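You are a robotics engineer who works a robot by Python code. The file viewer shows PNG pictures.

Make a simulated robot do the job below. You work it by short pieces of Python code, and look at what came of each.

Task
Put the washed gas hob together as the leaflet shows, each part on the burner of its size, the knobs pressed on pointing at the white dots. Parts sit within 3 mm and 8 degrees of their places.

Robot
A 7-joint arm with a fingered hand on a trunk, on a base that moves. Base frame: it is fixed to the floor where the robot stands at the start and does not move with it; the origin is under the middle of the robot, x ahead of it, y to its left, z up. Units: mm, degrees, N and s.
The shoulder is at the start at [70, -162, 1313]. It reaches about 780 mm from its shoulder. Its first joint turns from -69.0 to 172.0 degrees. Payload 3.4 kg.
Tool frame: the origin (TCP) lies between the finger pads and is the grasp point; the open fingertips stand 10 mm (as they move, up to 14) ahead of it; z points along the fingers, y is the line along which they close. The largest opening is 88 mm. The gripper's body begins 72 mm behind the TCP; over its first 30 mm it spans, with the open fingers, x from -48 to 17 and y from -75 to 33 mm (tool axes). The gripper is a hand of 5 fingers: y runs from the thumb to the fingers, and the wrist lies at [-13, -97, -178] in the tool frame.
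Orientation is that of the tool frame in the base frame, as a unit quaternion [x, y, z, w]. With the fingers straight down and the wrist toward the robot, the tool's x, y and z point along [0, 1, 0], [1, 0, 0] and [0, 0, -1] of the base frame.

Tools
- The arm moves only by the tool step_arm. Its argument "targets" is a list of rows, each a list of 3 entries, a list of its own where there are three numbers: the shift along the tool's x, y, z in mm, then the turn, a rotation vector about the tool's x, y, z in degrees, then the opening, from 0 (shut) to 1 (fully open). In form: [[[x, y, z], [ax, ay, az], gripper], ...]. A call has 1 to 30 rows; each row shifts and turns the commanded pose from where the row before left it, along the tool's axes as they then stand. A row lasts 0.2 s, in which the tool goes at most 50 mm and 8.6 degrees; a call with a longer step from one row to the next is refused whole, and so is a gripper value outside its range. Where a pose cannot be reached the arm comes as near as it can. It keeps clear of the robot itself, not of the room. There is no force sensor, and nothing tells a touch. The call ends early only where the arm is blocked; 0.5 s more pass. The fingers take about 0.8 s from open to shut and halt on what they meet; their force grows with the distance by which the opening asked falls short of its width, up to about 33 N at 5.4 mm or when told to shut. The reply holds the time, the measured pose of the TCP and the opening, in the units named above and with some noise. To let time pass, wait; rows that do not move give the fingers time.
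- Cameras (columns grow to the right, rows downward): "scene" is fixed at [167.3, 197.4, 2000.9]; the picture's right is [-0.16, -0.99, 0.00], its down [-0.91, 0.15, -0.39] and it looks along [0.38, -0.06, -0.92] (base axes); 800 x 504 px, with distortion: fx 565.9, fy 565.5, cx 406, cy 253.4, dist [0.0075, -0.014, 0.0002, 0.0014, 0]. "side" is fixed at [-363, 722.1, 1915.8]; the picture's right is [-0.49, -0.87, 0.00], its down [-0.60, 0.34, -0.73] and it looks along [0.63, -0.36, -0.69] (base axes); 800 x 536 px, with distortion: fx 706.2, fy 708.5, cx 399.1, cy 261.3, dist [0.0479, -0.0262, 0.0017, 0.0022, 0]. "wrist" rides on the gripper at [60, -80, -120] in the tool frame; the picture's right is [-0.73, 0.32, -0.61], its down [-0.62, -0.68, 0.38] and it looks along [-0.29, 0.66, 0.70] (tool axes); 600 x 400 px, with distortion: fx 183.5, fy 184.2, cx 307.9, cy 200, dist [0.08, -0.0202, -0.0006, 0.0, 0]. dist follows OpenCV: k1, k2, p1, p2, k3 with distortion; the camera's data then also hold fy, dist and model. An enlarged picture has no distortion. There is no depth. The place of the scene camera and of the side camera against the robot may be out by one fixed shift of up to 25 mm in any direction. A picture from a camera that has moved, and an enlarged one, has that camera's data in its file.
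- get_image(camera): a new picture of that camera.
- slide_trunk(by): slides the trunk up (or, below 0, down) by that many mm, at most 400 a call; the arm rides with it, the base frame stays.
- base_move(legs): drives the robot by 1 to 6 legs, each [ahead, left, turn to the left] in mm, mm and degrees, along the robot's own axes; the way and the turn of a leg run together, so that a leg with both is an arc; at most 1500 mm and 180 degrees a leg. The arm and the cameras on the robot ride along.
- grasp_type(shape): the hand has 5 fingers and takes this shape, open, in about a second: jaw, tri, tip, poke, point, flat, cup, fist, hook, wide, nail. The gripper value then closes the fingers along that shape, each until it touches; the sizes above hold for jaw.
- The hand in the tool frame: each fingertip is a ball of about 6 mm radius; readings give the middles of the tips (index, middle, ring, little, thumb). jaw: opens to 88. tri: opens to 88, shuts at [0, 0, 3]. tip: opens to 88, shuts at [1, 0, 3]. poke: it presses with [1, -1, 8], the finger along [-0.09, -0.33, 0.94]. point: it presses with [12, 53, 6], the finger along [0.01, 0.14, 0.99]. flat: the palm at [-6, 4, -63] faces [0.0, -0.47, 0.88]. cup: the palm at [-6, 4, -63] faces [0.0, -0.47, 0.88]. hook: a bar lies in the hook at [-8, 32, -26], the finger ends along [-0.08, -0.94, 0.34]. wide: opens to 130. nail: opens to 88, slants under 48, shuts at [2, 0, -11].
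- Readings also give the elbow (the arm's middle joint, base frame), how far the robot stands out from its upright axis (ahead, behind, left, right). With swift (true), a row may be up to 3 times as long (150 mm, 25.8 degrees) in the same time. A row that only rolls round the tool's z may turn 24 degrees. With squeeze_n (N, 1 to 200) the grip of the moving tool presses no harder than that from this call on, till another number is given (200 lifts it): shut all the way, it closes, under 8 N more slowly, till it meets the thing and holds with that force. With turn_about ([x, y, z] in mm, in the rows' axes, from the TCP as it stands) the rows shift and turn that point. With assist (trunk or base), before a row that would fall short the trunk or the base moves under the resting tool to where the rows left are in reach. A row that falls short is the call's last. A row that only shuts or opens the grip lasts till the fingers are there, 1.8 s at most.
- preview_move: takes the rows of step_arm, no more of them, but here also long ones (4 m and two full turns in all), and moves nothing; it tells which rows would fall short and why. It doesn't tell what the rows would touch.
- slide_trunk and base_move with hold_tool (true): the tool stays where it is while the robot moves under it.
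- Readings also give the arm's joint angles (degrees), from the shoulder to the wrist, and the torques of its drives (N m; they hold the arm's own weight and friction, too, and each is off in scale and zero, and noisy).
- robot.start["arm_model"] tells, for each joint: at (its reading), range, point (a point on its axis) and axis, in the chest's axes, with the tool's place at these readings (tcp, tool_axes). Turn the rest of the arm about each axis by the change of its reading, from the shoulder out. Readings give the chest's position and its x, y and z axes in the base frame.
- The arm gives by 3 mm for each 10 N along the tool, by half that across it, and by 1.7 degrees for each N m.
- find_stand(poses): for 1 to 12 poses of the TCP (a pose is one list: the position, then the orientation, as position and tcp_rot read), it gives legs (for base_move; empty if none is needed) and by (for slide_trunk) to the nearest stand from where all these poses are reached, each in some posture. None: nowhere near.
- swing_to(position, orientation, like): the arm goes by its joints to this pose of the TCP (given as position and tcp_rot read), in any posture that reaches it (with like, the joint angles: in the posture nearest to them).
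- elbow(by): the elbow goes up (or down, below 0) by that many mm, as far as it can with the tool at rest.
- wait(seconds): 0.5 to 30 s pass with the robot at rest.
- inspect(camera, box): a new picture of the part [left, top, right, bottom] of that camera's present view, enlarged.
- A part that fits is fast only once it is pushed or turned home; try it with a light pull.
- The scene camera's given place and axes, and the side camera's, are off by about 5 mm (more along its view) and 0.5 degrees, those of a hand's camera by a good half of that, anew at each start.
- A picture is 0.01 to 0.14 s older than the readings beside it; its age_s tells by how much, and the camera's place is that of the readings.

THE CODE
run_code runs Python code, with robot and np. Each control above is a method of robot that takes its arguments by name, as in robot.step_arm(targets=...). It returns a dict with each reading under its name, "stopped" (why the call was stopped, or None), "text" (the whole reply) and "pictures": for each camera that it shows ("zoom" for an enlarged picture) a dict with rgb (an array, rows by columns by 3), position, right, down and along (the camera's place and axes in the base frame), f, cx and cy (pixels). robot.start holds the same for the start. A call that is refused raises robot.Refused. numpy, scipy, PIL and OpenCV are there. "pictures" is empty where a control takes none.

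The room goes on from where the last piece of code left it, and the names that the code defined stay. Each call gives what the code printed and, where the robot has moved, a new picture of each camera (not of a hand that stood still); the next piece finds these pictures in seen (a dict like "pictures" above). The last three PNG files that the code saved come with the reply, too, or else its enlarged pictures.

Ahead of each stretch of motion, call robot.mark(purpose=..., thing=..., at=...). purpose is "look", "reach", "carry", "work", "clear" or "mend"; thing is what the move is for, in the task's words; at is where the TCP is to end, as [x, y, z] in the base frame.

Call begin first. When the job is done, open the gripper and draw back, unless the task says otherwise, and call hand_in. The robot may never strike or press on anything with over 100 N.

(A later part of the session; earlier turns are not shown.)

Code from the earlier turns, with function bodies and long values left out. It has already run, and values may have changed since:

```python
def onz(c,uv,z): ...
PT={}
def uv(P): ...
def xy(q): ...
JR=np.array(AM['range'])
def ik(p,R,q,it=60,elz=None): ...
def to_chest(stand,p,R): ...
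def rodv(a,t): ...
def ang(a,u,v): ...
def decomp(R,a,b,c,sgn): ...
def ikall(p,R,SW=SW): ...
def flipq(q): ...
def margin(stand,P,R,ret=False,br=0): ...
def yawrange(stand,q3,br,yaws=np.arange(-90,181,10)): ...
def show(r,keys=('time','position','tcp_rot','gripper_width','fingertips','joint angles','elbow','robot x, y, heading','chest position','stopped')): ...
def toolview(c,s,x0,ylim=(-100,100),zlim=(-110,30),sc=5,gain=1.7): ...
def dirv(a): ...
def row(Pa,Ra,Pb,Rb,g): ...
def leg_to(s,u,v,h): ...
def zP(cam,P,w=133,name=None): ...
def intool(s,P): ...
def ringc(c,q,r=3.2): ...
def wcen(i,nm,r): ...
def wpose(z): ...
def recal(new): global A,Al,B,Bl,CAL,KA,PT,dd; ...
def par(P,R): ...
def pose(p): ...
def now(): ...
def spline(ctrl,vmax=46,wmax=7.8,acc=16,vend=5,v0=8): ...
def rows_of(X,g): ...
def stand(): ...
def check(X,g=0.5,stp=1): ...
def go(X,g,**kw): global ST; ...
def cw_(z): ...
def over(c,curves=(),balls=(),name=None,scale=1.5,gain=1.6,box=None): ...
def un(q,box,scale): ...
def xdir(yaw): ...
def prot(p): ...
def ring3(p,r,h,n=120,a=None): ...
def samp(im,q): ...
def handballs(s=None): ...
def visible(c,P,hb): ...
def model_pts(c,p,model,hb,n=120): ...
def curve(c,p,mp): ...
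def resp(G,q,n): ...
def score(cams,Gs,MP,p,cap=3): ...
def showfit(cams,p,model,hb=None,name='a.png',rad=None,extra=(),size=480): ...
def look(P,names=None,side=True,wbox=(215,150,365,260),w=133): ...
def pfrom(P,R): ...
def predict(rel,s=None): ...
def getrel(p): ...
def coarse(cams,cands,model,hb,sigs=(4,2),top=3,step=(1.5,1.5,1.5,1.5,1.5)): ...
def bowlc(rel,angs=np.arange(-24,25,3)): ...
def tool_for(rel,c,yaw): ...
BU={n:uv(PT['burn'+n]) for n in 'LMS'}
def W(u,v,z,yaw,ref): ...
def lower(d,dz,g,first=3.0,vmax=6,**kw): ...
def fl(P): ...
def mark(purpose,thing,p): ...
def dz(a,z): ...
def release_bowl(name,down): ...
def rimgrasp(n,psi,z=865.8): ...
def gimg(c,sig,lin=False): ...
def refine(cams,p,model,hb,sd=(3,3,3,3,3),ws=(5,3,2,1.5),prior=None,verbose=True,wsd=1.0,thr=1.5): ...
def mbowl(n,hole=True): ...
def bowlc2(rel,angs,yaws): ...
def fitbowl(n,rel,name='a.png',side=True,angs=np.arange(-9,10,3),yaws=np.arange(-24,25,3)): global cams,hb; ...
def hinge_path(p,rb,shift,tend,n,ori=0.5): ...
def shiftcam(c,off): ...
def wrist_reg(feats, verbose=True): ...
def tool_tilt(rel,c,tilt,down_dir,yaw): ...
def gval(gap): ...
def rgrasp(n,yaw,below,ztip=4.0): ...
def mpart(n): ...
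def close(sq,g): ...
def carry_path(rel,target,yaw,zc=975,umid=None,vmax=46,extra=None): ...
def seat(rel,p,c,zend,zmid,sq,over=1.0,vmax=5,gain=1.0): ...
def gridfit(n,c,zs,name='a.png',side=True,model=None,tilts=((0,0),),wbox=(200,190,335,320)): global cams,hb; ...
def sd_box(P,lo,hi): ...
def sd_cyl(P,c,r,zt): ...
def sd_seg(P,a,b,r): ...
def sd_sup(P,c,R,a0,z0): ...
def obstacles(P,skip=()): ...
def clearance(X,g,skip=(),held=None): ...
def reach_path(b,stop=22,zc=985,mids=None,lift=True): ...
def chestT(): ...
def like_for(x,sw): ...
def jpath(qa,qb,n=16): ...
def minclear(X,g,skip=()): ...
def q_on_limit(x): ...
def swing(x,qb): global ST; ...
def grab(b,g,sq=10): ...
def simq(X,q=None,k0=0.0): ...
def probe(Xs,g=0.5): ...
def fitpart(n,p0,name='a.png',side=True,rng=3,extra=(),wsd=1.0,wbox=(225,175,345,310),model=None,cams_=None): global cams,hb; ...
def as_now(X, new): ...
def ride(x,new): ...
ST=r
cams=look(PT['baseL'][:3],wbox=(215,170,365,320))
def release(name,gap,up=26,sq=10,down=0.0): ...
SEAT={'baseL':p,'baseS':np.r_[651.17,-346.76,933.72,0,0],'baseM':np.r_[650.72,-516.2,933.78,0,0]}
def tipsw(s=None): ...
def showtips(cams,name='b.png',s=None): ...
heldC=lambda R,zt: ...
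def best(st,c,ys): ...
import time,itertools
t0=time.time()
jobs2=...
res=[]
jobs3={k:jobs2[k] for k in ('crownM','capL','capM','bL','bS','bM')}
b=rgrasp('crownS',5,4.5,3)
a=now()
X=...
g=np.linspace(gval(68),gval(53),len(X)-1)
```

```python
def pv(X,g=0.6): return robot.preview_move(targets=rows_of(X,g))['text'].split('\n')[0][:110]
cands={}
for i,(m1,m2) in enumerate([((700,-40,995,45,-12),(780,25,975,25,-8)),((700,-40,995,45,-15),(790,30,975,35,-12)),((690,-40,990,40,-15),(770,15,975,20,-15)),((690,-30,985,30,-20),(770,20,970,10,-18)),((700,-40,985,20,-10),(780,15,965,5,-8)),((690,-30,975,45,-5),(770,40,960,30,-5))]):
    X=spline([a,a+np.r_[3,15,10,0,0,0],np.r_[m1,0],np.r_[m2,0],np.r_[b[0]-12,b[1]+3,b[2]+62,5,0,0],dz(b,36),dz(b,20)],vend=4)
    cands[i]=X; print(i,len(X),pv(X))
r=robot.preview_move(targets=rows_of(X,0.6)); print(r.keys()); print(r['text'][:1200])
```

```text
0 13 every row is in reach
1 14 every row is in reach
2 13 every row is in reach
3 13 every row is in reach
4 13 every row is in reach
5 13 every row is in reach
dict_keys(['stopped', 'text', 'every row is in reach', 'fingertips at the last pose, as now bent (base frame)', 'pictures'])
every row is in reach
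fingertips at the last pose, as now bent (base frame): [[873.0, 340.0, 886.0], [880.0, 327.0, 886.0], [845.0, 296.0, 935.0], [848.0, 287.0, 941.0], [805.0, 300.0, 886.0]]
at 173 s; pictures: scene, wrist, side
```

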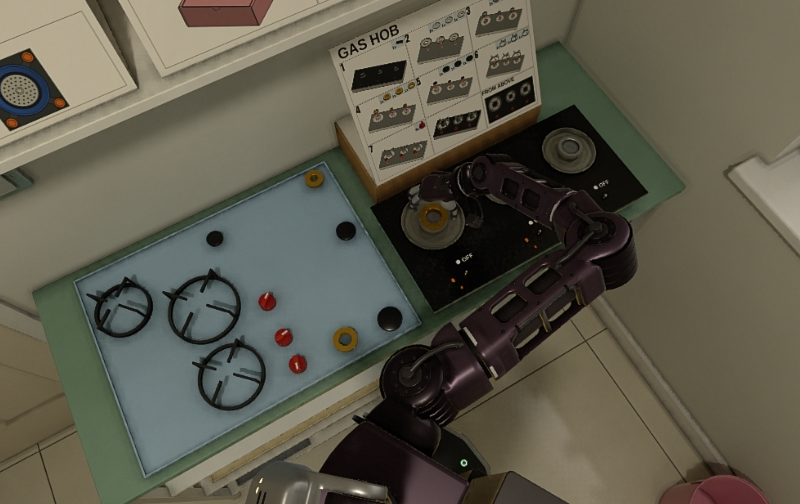

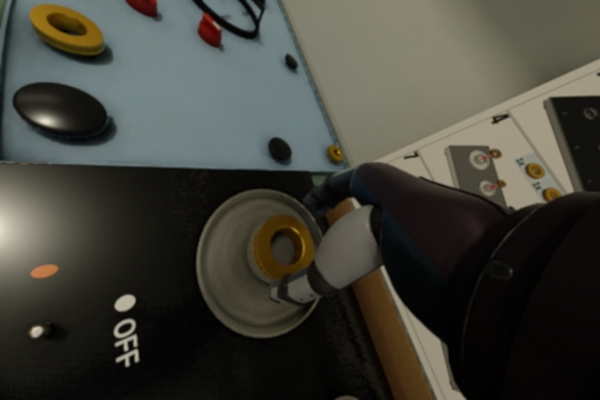

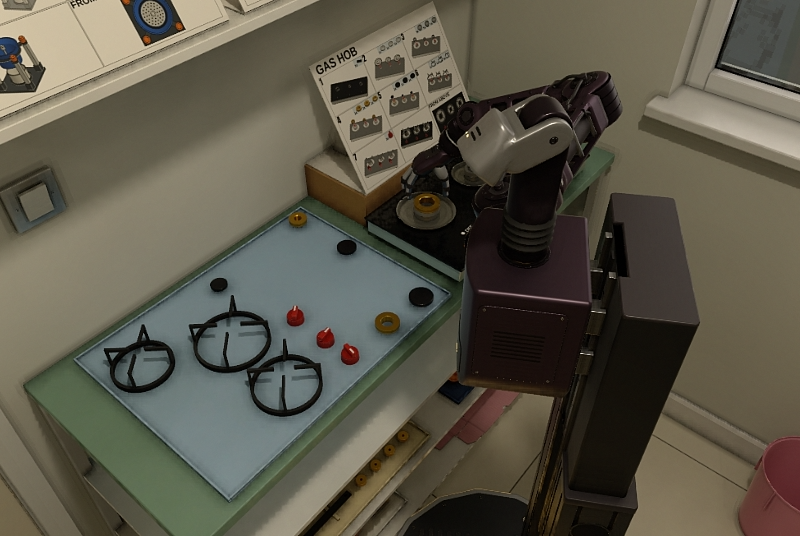

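```python
X=cands[2]; g=np.linspace(gval(68),gval(53),len(X)-1); clearance(X,g,skip=('crownS',))
print(probe([X,np.array([X[-1],b,dz(b,40)])]))
mark('reach','small brass crown',b)
go(X,g)
p0=np.r_[uv(PT['crownS']),0,0]
p=fitpart('crownS',p0); print(p, p0)
```

```text
clear [((12, 0.0), 'stackL'), ((15, 11.0), 'wall')]
every row is in reach
t 176.4 at [891.91  -0.93 912.4    5.45  -0.12  -0.19] err [-7.09 -1.42 22.66  0.45 -0.12 -0.19] w 54.5 q [-65.9, 133.7, -3.5, 71.9, 164.9, -0.1, -8.7]
tips [[6.9, 32.6, 3.8], [-6.1, 32.2, 2.8], [0.3, -32.8, 2.5]]
fit [899.76  -1.13 870.54  -0.81  -0.24] wrist off [-0.31 -0.97 -0.05] [(71, 93, 0.64), (258, 289, 0.29), (178, 257, 0.36)]
[899.76  -1.13 870.54  -0.81  -0.24] [899.09  -0.51 871.24   0.     0.  ]
at 176 s; pictures: scene, wrist, side, a.png
```

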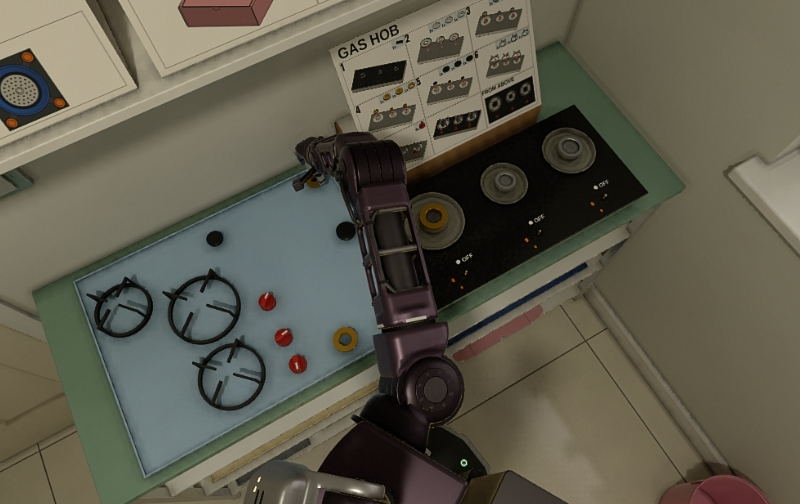

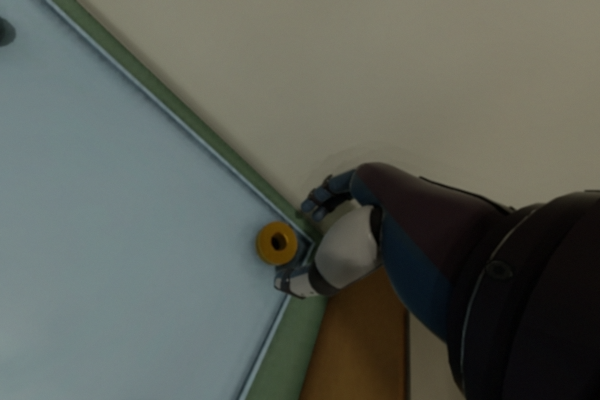

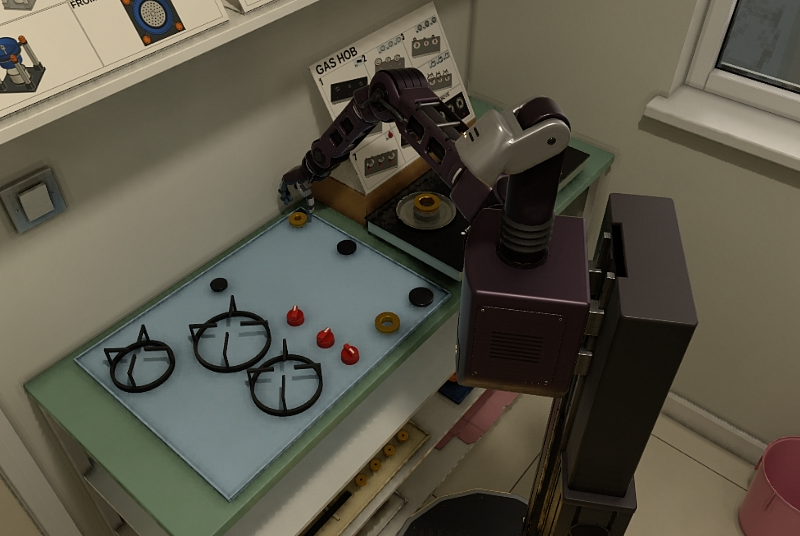

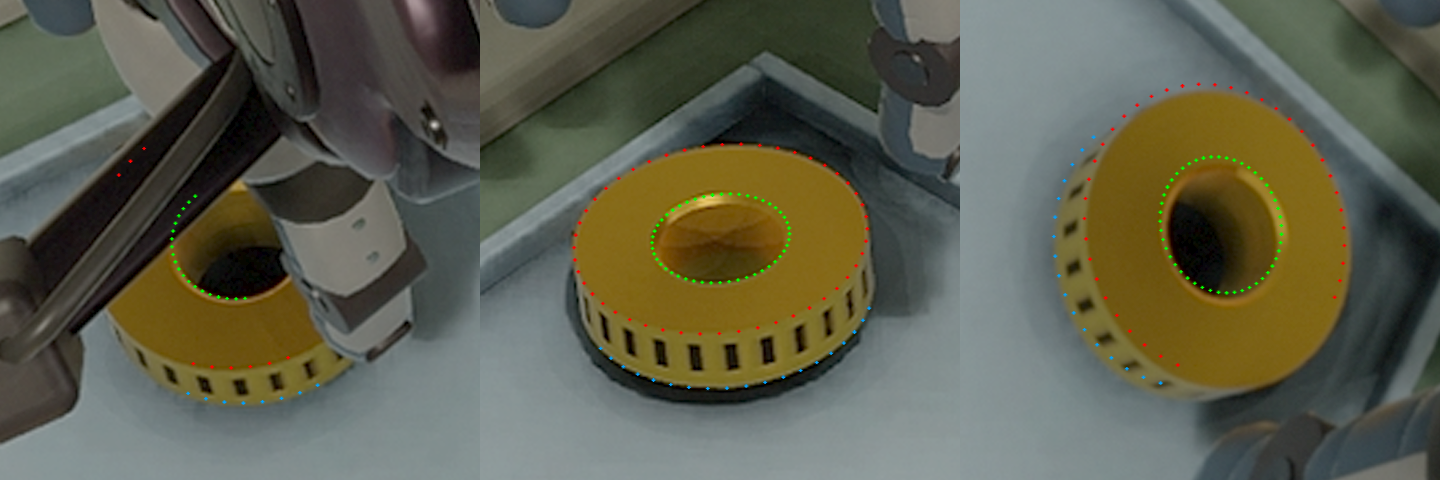

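```python
PT['crownS']=xy([899.4,-0.9,871.0])
b=rgrasp('crownS',5,4.5,3); a=now()
X=spline([a,np.r_[b[:2],a[2]-16,b[3:]],b],vmax=14,acc=6,vend=3,v0=5)
print(robot.preview_move(targets=rows_of(X,gval(53)))['text'])
for z in (1223,1180,1160,1140):
    st=list(stand()); st[3]=z
    pc,Rc=to_chest(st,*pose(b)); q,el,w=ikall(pc,Rc); q=flipq(q); m=np.minimum(q-JR[:,0],JR[:,1]-q).min(1); k=(q[:,1]>90)
    print(z,m[k].max() if k.any() else None, np.round(q[k][m[k].argmax()]) if k.any() else None)
print(JR)
```

```text
would fall short: row 1, 2, 3, 4, 5 (row 1: joint 1, 5 at its end (1 is at the shoulder); short by 5.0 mm and 0.0 degrees; another posture of the arm reaches the last pose; with assist the robot looks for a place from which the rows are in reach)
fingertips at the last pose, as now bent (base frame): [[866.0, 339.0, 866.0], [872.0, 327.0, 867.0], [843.0, 297.0, 917.0], [846.0, 289.0, 922.0], [809.0, 305.0, 867.0]]
1223 -29.991171805180215 [-96. 117.  56.  62.  77. -22.  45.]
1180 -16.367293242926962 [-82. 115.  45.  68.  80. -25.  45.]
1160 -9.92533754693946 [-76. 114.  41.  70.  82. -26.  44.]
1140 -3.6384077165908764 [-70. 114.  36.  71.  84. -28.  43.]
[[ -66.  170.]
 [ -23.  147.]
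 [-147.  147.]
 [   2.  144.]
 [-164.  164.]
 [ -81.   81.]
 [-172.  172.]]
at 176 s; pictures: scene, wrist, side
```

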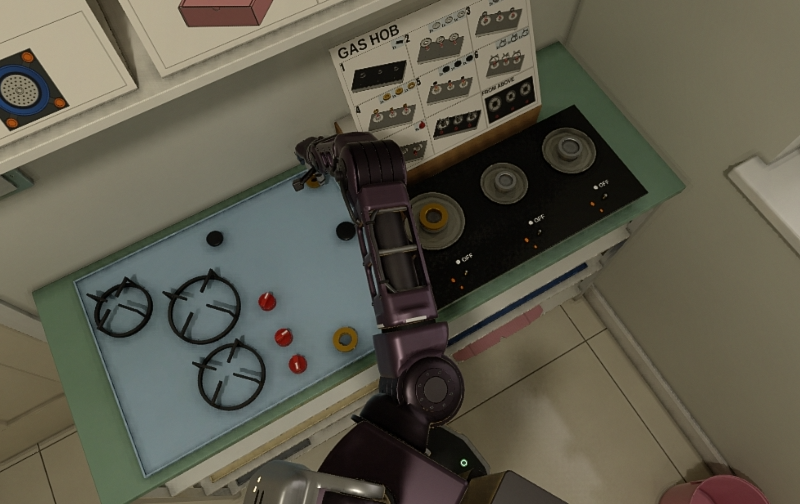

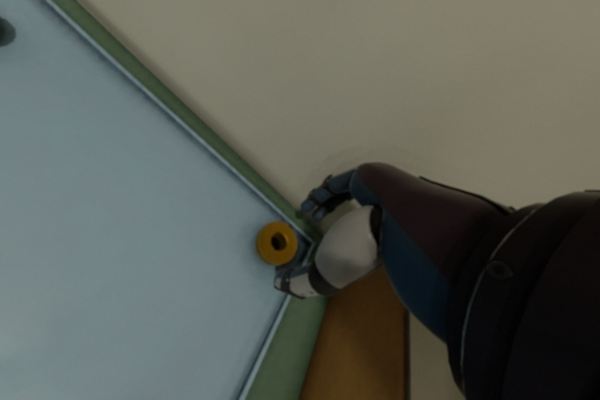

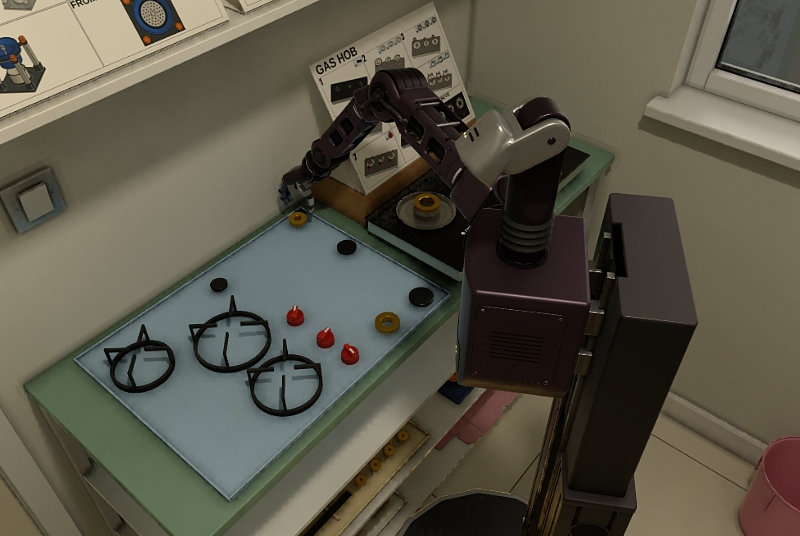

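```python
SWF=np.radians(np.arange(0,220,3.))
def allq(st,x):
    pc,Rc=to_chest(st,*pose(x)); o=ikall(pc,Rc,SWF)
    if o is None: return None
    q,el,w=o; return np.vstack([flipq(q),q]),np.tile(np.degrees(SWF),4),np.vstack([el,el])
for z,x in ((1223,now()),(1223,b),(1180,b),(1160,b),(1140,b),(1120,b),(1140,now())):
    st=list(stand()); st[3]=z
    q,sw,el=allq(st,x); m=np.minimum(q-JR[:,0],JR[:,1]-q).min(1); k=(q[:,1]>90)&(q[:,4]>60)
    i=np.where(k)[0][m[k].argmax()]; print(z,round(m[i],1),np.round(q[i]),sw[i])
print(uv(ST['elbow']))
```

```text
1223 -1.0 [-67. 131.   0.  71. 113.  -2.  40.] 162.0
1223 -12.8 [-79. 135.   1.  62.  70.   4.  90.] 171.0
1180 -2.7 [-69. 132.   2.  68. 138.  -4.  16.] 162.0
1160 1.8 [-64. 132.  -1.  70. 141.  -5.  13.] 162.0
1140 6.2 [-60. 130.   1.  71. 120.  -9.  30.] 156.0
1120 10.3 [-56. 129.   1.  73. 118. -12.  31.] 153.0
1140 16.9 [-49. 126.   1.  77. 107. -16.  37.] 147.0
[ 616.26  -26.08 1283.8 ]
at 176 s; pictures: none, as the robot has not moved
```

```python
ST=robot.slide_trunk(by=-90,hold_tool=True); print(ST['stopped'],ST['time'],now(),stand(),ST['joint angles'])
a=now()
X=spline([a,np.r_[b[:2],a[2]-12,b[3:]],dz(b,18)],vmax=14,acc=6,vend=3,v0=5)
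print(pv(np.vstack([X,b]),gval(53)))
```

```text
None 178.5 [890.61  -0.12 913.3    5.45  -0.12  -0.19] (np.float64(181.95531802153425), np.float64(165.0594809263689), np.float64(30.845934234164766), np.float64(1136.1)) [-48.9, 137.4, -13.7, 78.1, 161.7, -6.8, -4.1]
every row is in reach
at 179 s; pictures: scene, wrist, side
```

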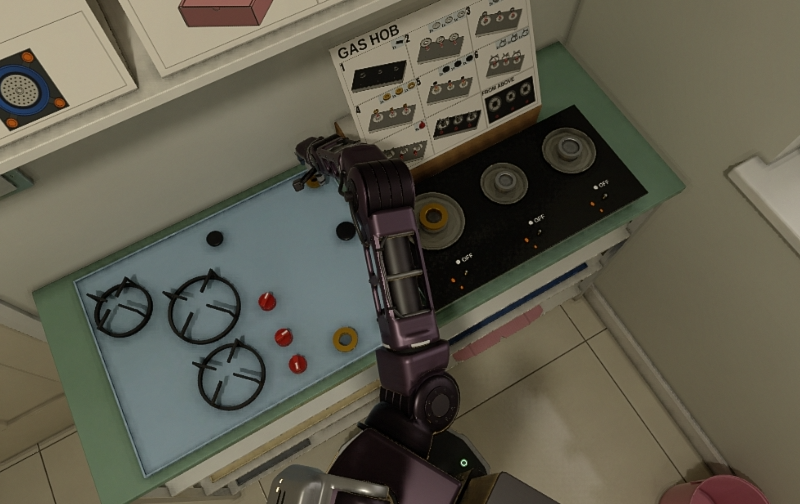

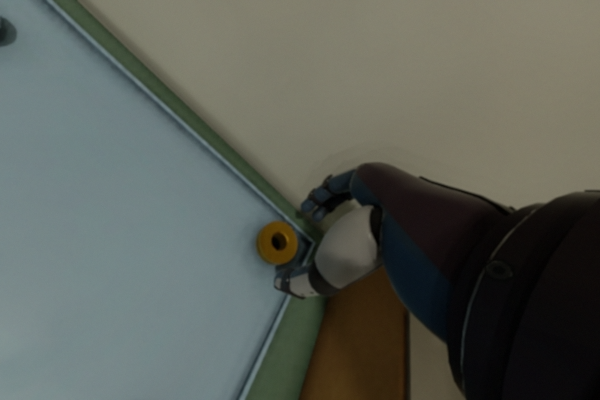

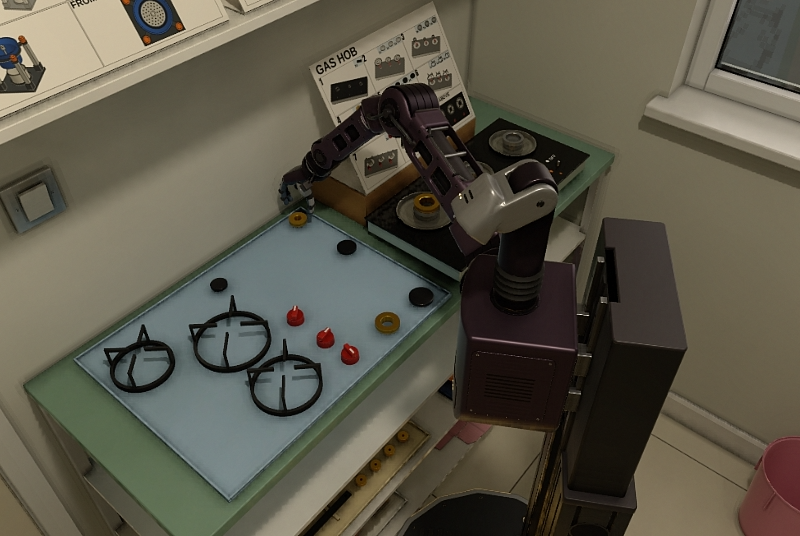

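```python
go(X,gval(53))
p=fitpart('crownS',np.r_[uv(PT['crownS']),0,0])
showtips([zP('side',np.array(ST['position']),80),cams[-1]])
```

```text
t 179.7 at [899.22   0.59 887.6    4.94  -0.33   0.34] err [-0.1   0.5   0.1  -0.06 -0.33  0.34] w 51.8 q [-54.9, 135.7, -9.5, 74.0, 161.2, -6.0, -3.7]
tips [[6.8, 31.8, 4.0], [-7.2, 32.4, 2.2], [0.2, -32.5, 3.0]]
fit [899.25  -0.57 871.2   -1.01   0.19] wrist off [-0.6  -0.47  0.14] [(50, 65, 0.32), (234, 251, 0.28), (176, 221, 0.41)]
at 180 s; pictures: scene, wrist, side, a.png, b.png
```

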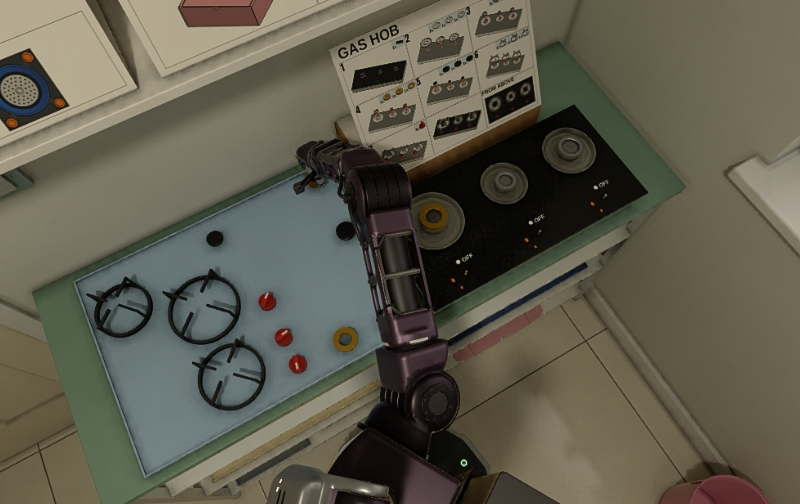

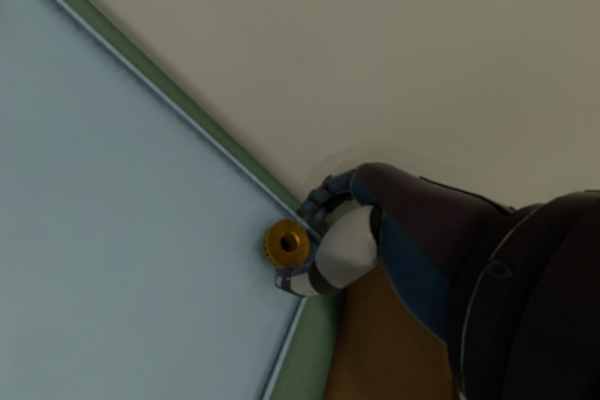

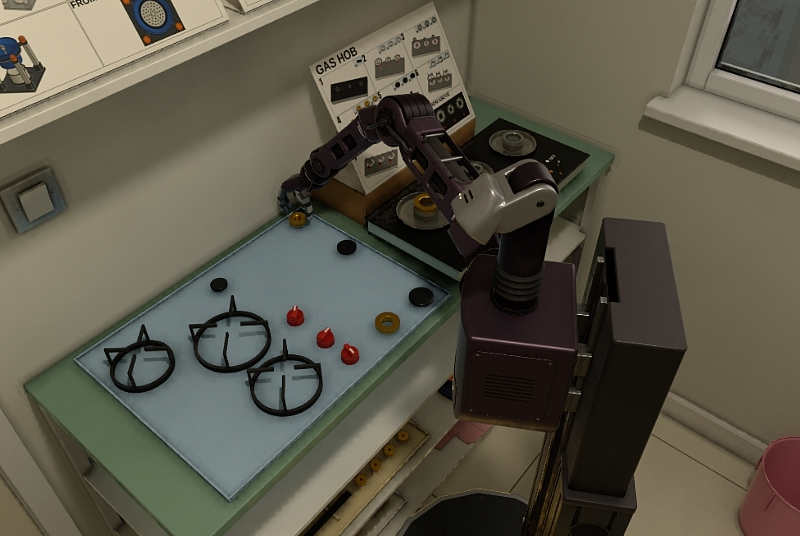

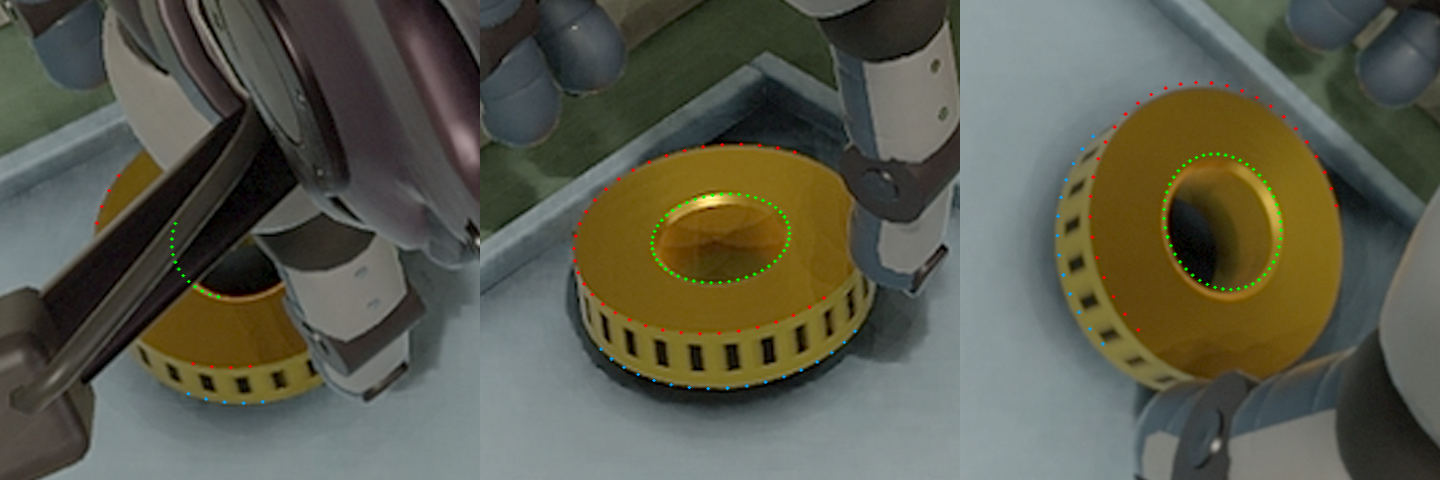

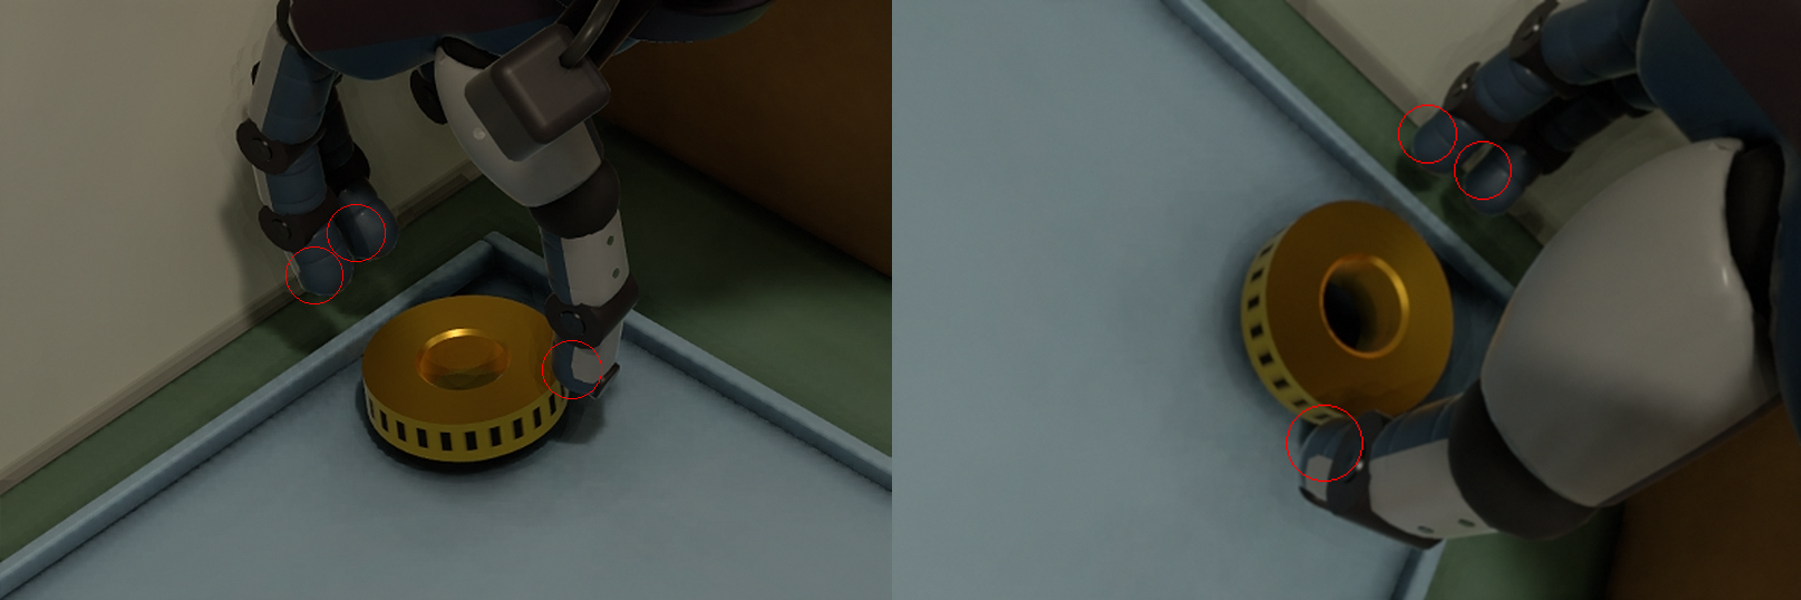

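```python
cS_=zP('side',np.array(ST['position']),80); cW_=cams[-1]
print(cS_['rgb'].shape,cW_['rgb'].shape)
def line_uz(u,z,v0=-25,v1=90): return np.array([xy([u,v,z]) for v in np.linspace(v0,v1,40)])
def ray(c,q):
    d=np.array(c['along'])+np.array(c['right'])*(q[0]-c['cx'])/c['f']+np.array(c['down'])*(q[1]-c['cy'])/c['f']; return d/np.linalg.norm(d)
sS=cS_['rgb'].shape[0]/600; sW=cW_['rgb'].shape[0]/600
# rim top, middle of the strip
pl=[]
for c,pts in ((cS_,np.array([[0,566],[490,237]])*sS),(cW_,np.array([[1168-892,0],[1500-892,290]])*sW)):
    n=np.cross(ray(c,pts[0]),ray(c,pts[1])); pl.append((n,n@np.array(c['position'])))
for v in (-20,0,40):
    e=xy([0,1,0]); P=np.linalg.solve(np.array([pl[0][0],pl[1][0],e]),[pl[0][1],pl[1][1],v]); print(uv(P))
```

```text
(538, 800, 3) (396, 600, 3)
[919.98 -20.   874.92]
[917.1   -0.   877.96]
[911.34  40.   884.04]
at 180 s; pictures: 496_zoom.png
```

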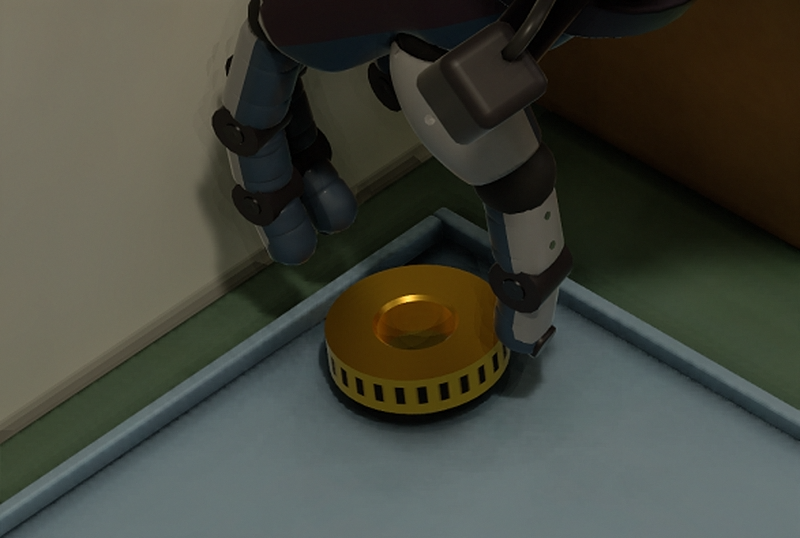

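```python
print(uv(onz(cS_,[443,232],855)),uv(onz(cS_,[443,215],860)),uv(onz(cS_,[443,207],860)))
over(cS_,[line_uz(931,855),line_uz(931,860),line_uz(934,860)],name='a.png',scale=3,box=(0,180,520,538))
```

```text
Traceback (most recent call last):
  File "code120", line 2, in <module>
    print(uv(onz(cS_,[443,232],855)),uv(onz(cS_,[443,215],860)),uv(onz(cS_,[443,207],860)))
             ~~~^^^^^^^^^^^^^^^^^^^
  File "code7", line 29, in onz
    d=ray(c,uv); t=(z-c['position'][2])/d[:,2]
                                        ~^^^^^
IndexError: too many indices for array: array is 1-dimensional, but 2 were indexed
at 180 s; pictures: none, as the robot has not moved
```

```python
import linecache,re
for k in sorted([k for k in linecache.cache if str(k).startswith('code')],key=lambda s:int(s[4:])):
    L=linecache.getlines(k)
    for i,l in enumerate(L):
        if l.startswith('def ray('):
            j=i+1
            while j<len(L) and L[j].startswith(' '): j+=1
            print(k,''.join(L[i:j]))
            if k=='code7': src7=''.join(L[i:j])
```

```text
code7 def ray(c,uv):
    uv=np.atleast_2d(uv).astype(float)
    x=(uv[:,0]-c['cx'])/c['f']; y=(uv[:,1]-c['cy'])/c.get('fy',c['f'])
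    if 'dist' in c:
        k1,k2,p1,p2,k3=c['dist']; x0,y0=x.copy(),y.copy()
        for i in range(40):
            r2=x*x+y*y; d=1+k1*r2+k2*r2*r2+k3*r2**3
            x,y=(x0-(2*p1*x*y+p2*(r2+2*x*x)))/d,(y0-(p1*(r2+2*y*y)+2*p2*x*y))/d
    d=np.stack([x,y,np.ones_like(x)],1)@camR(c)
    return d/np.linalg.norm(d,axis=1,keepdims=True)

code119 def ray(c,q):
    d=np.array(c['along'])+np.array(c['right'])*(q[0]-c['cx'])/c['f']+np.array(c['down'])*(q[1]-c['cy'])/c['f']; return d/np.linalg.norm(d)
at 180 s; pictures: none, as the robot has not moved
```

```python
exec(src7)
print(uv(onz(cS_,[443,232],855)),uv(onz(cS_,[443,215],860)),uv(onz(cS_,[443,207],860)))
over(cS_,[line_uz(931,855),line_uz(931,860),line_uz(934,860)],name='a.png',scale=3,box=(0,180,520,538));
```

```text
Traceback (most recent call last):
  File "code122", line 3, in <module>
    print(uv(onz(cS_,[443,232],855)),uv(onz(cS_,[443,215],860)),uv(onz(cS_,[443,207],860)))
          ~~^^^^^^^^^^^^^^^^^^^^^^^^
  File "code19", line 6, in uv
    def uv(P): P=np.asarray(P)[:3]; return np.array([P@U,P@V,P[2]])
                                                             ~^^^
IndexError: index 2 is out of bounds for axis 0 with size 1
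at 180 s; pictures: none, as the robot has not moved
```

```python
print(uv(onz(cS_,[443,232],855)[0]),uv(onz(cS_,[443,215],860)[0]),uv(onz(cS_,[443,207],860)[0]))
over(cS_,[line_uz(931,855),line_uz(931,860),line_uz(934,860)],name='a.png',scale=3,box=(0,180,520,538));
```

```text
[933.17 -40.95 855.  ] [932.99 -41.43 860.  ] [935.16 -43.57 860.  ]
at 180 s; pictures: a.png
```

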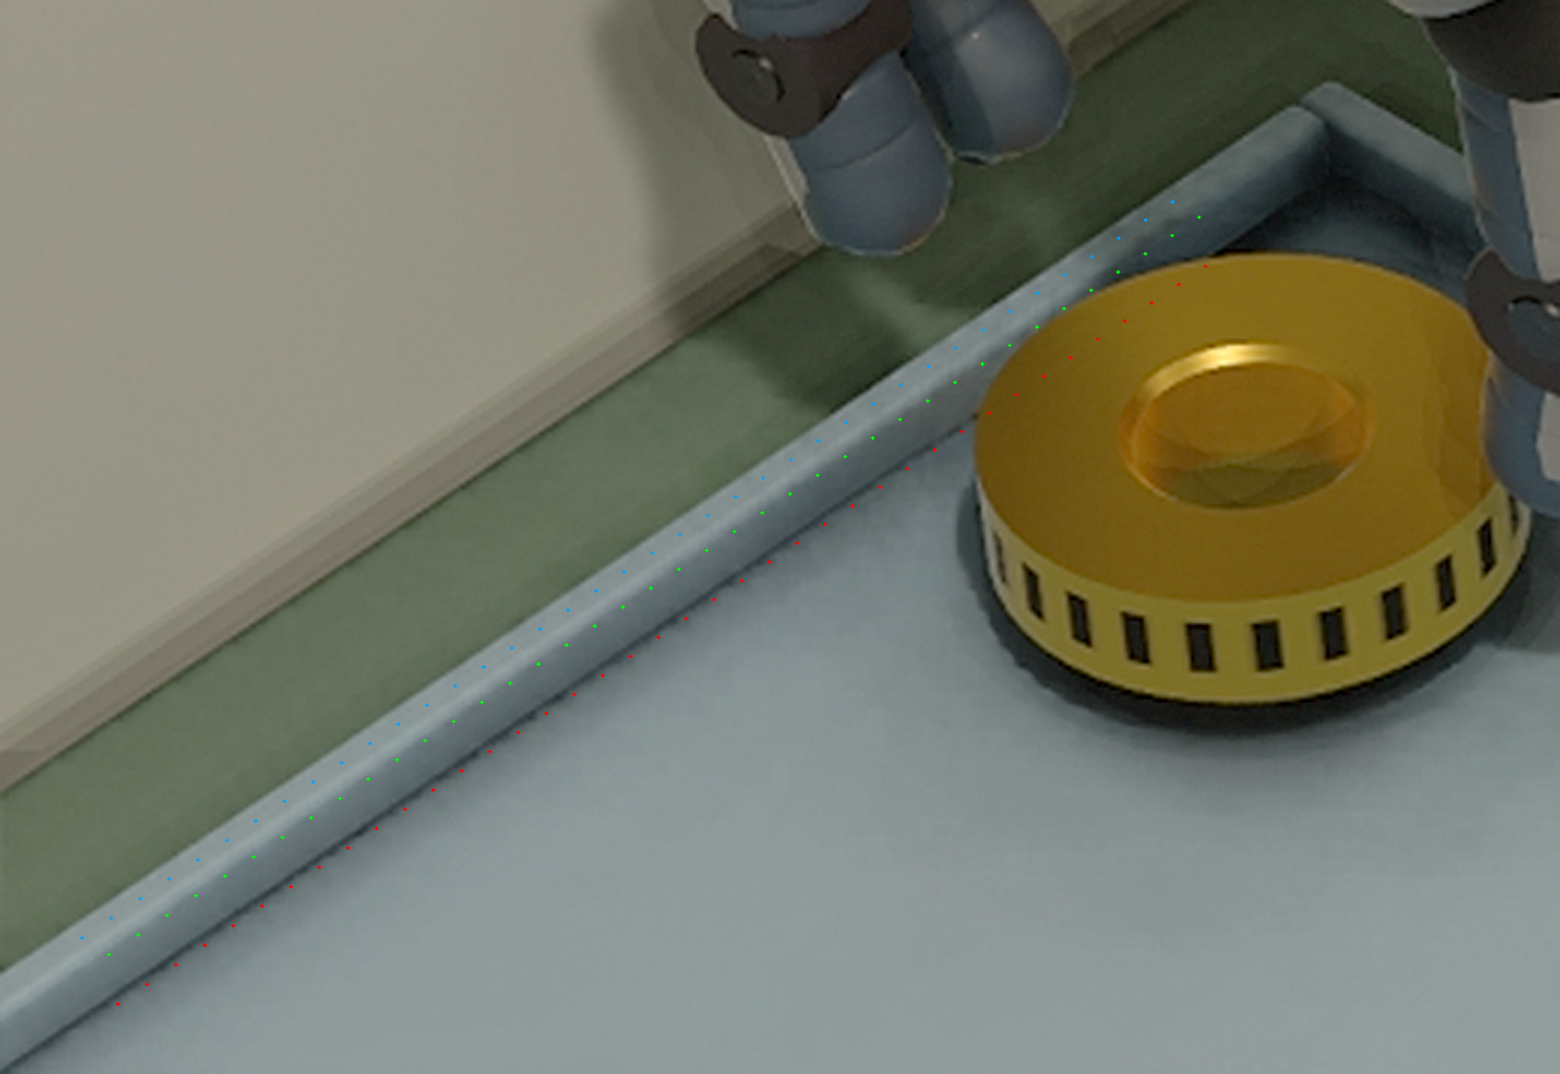

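```python
b2=b+np.r_[-0.8,-0.3,0.8,0,0,0]
grab(b2,gval(49),10)
p=fitpart('crownS',p); rel=getrel(p); print(rel[0])
```

```text
t 181.8 at [898.68  -0.27 870.7    4.84   0.1   -0.06] err  w 36.4 q [-57.7, 134.6, -7.2, 73.1, 152.0, -5.4, 4.5]
tips [[7.5, 24.0, 2.8], [-7.0, 22.4, 3.0], [-1.1, -24.9, 2.7]]
fit [897.81   0.21 871.46  -0.84  -0.31] wrist off [-0.9  -0.25  0.61] [(43, 53, 0.3), (190, 201, 0.28), (152, 161, 0.46)]
[ 0.55 -0.83 -0.76]
at 182 s; pictures: scene, wrist, side, a.png
```

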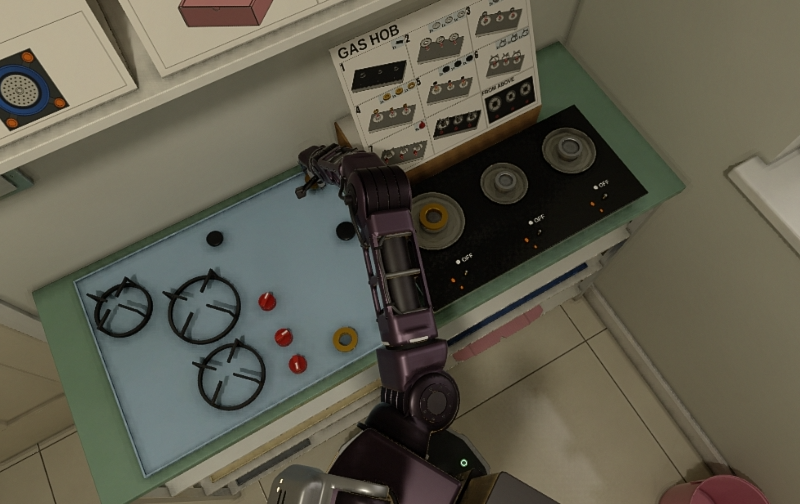

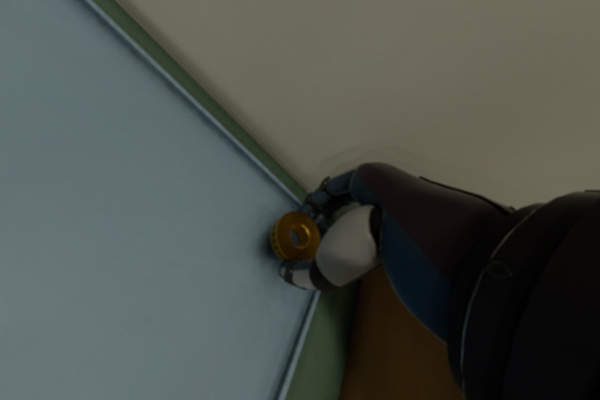

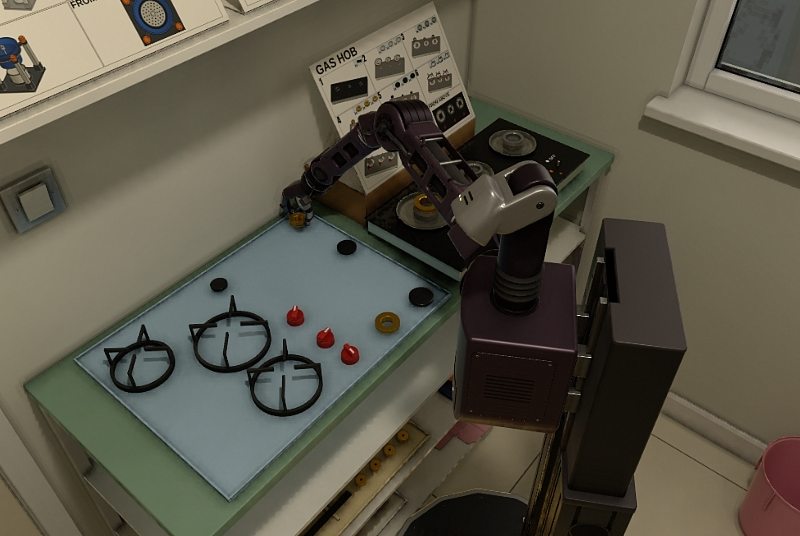

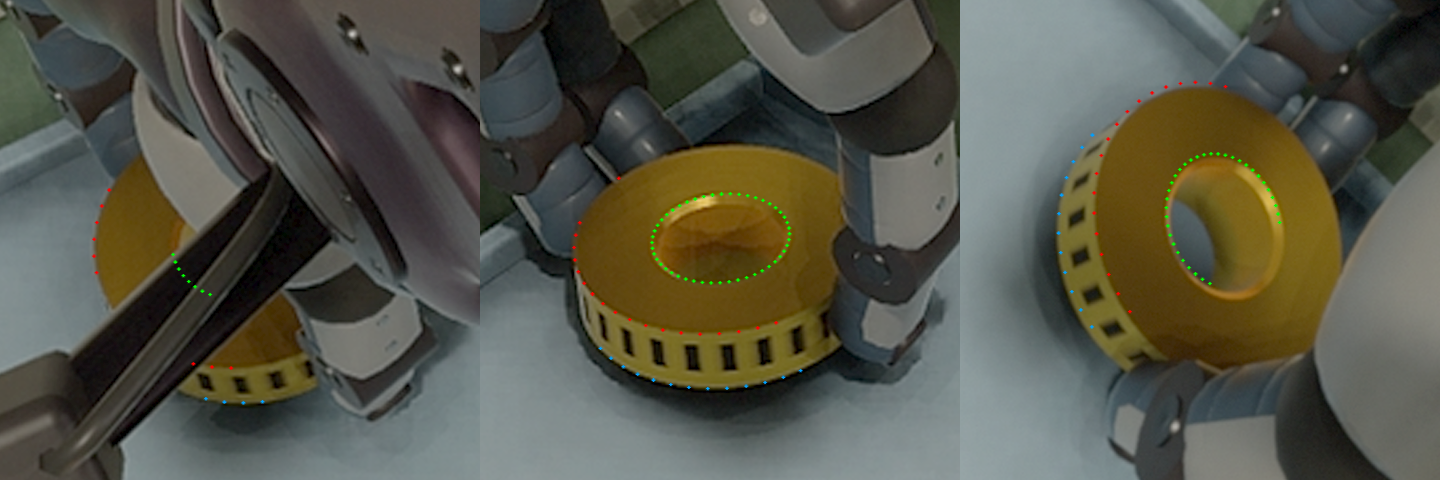

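```python
cS=SEAT['baseS'][:2]; a=now()
def mhi(st,x):
    o=allq(st,x)
    if o is None: return (-99,)
    q,sw,el=o; m=np.minimum(q-JR[:,0],JR[:,1]-q).min(1); k=(q[:,1]>90)&(q[:,4]>40)&(q[:,5]<5)
    i=np.where(k)[0][m[k].argmax()]; return int(m[i]),np.round(q[i]).astype(int).tolist()
for yw in (-20,-10,0,10,20):
    bb=tool_for(rel,[cS[0],cS[1],956],yw); st=list(stand()); st2=st[:3]+[1223]
    print(yw,mhi(st,bb),mhi(st2,bb))
bb=tool_for(rel,[cS[0],cS[1],956],0)
X=spline([a,a+np.r_[-2,0,35,0,0,0],np.r_[860,5,955,5,-3,0],np.r_[720,0,1000,10,-12,0],np.r_[665,-130,1005,10,-10,0],np.r_[bb[0]+2,bb[1]+12,990,bb[3:]],bb],vmax=42,acc=14,v0=6,vend=4)
print(np.round(X)); print([mhi(stand(),x)[0] for x in X]); print(pv(X,0)); clearance(X,gval(37),skip=('crownS','stackS'),held=heldC(21,rel[0][2]))
```

```text
-20 (18, [39, 129, -91, 86, 142, -19, -15]) (27, [51, 120, -105, 83, 132, -11, -10])
-10 (19, [49, 128, -92, 81, 143, -28, -29]) (25, [67, 121, -109, 78, 134, -21, -28])
0 (20, [59, 126, -92, 76, 141, -38, -41]) (25, [77, 121, -110, 73, 135, -32, -43])
10 (23, [68, 124, -92, 69, 138, -49, -51]) (26, [85, 120, -111, 66, 137, -42, -56])
20 (22, [71, 121, -92, 62, 141, -58, -63]) (27, [92, 118, -113, 58, 136, -53, -67])
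[[ 899.   -0.  871.    5.    0.   -0.]
 [ 897.   -0.  883.    5.    0.   -0.]
 [ 889.    1.  908.    5.   -1.   -0.]
 [ 864.    2.  937.    5.   -2.   -0.]
 [ 829.    3.  959.    6.   -5.   -0.]
 [ 792.   -0.  975.    7.   -7.   -0.]
 [ 754.  -10.  988.    9.   -9.   -0.]
 [ 720.  -32.  997.    9.  -11.    0.]
 [ 697.  -66. 1001.   10.  -11.    0.]
 [ 683. -105. 1002.    9.  -10.    0.]
 [ 674. -145. 1001.    8.   -8.    0.]
 [ 668. -186.  999.    7.   -7.    0.]
 [ 663. -227.  996.    5.   -5.    0.]
 [ 659. -267.  991.    3.   -3.    1.]
 [ 656. -303.  984.    2.   -1.    1.]
 [ 654. -329.  974.    1.   -0.    1.]
 [ 653. -343.  963.    0.    0.    1.]
 [ 652. -347.  955.    0.    0.    1.]]
[8, 11, 18, 31, 40, 30, 21, 15, 14, 18, 17, 16, 15, 16, 17, 19, 20, 20]
every row is in reach
clear [((19, 0.0), 'wall')]
at 182 s; pictures: scene, wrist, side
```

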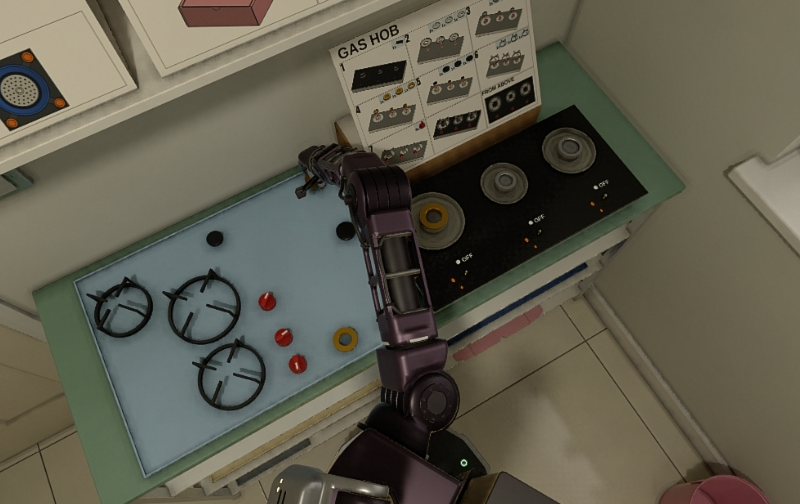

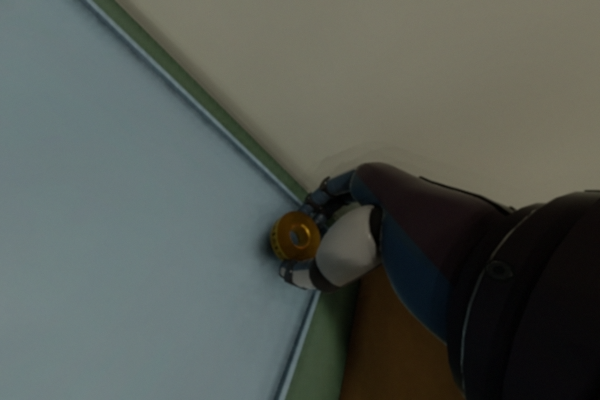

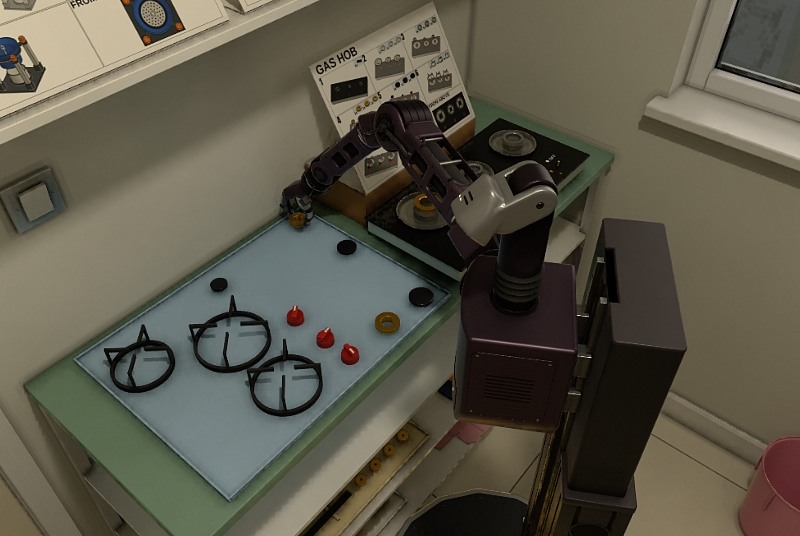

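```python
mark('carry','small brass crown',dz(bb,-12))
go(X,0,squeeze_n=10)
pp=predict(rel); print(pp)
p=fitpart('crownS',pp); rel=getrel(p); print(rel[0])
```

```text
t 186.4 at [ 652.95 -347.12  956.6     0.14    0.33    0.47] err [ 0.96  0.18  1.37  0.14 -0.01 -0.33] w 34.8 q [64.0, 126.8, -91.1, 76.8, 132.3, -40.2, -34.9]
tips [[6.8, 23.8, 2.3], [-7.6, 20.6, 3.7], [-0.2, -24.3, 2.3]]
[ 652.13 -346.58  957.37   -0.33   -0.02]
fit [ 651.42 -345.18  957.44   -3.37    0.13] wrist off [-0.5  -0.09 -0.2 ] [(114, 119, 0.35), (208, 228, 0.36), (66, 163, 0.43)]
[ 1.95 -1.53 -0.82]
at 186 s; pictures: scene, wrist, side, a.png
```

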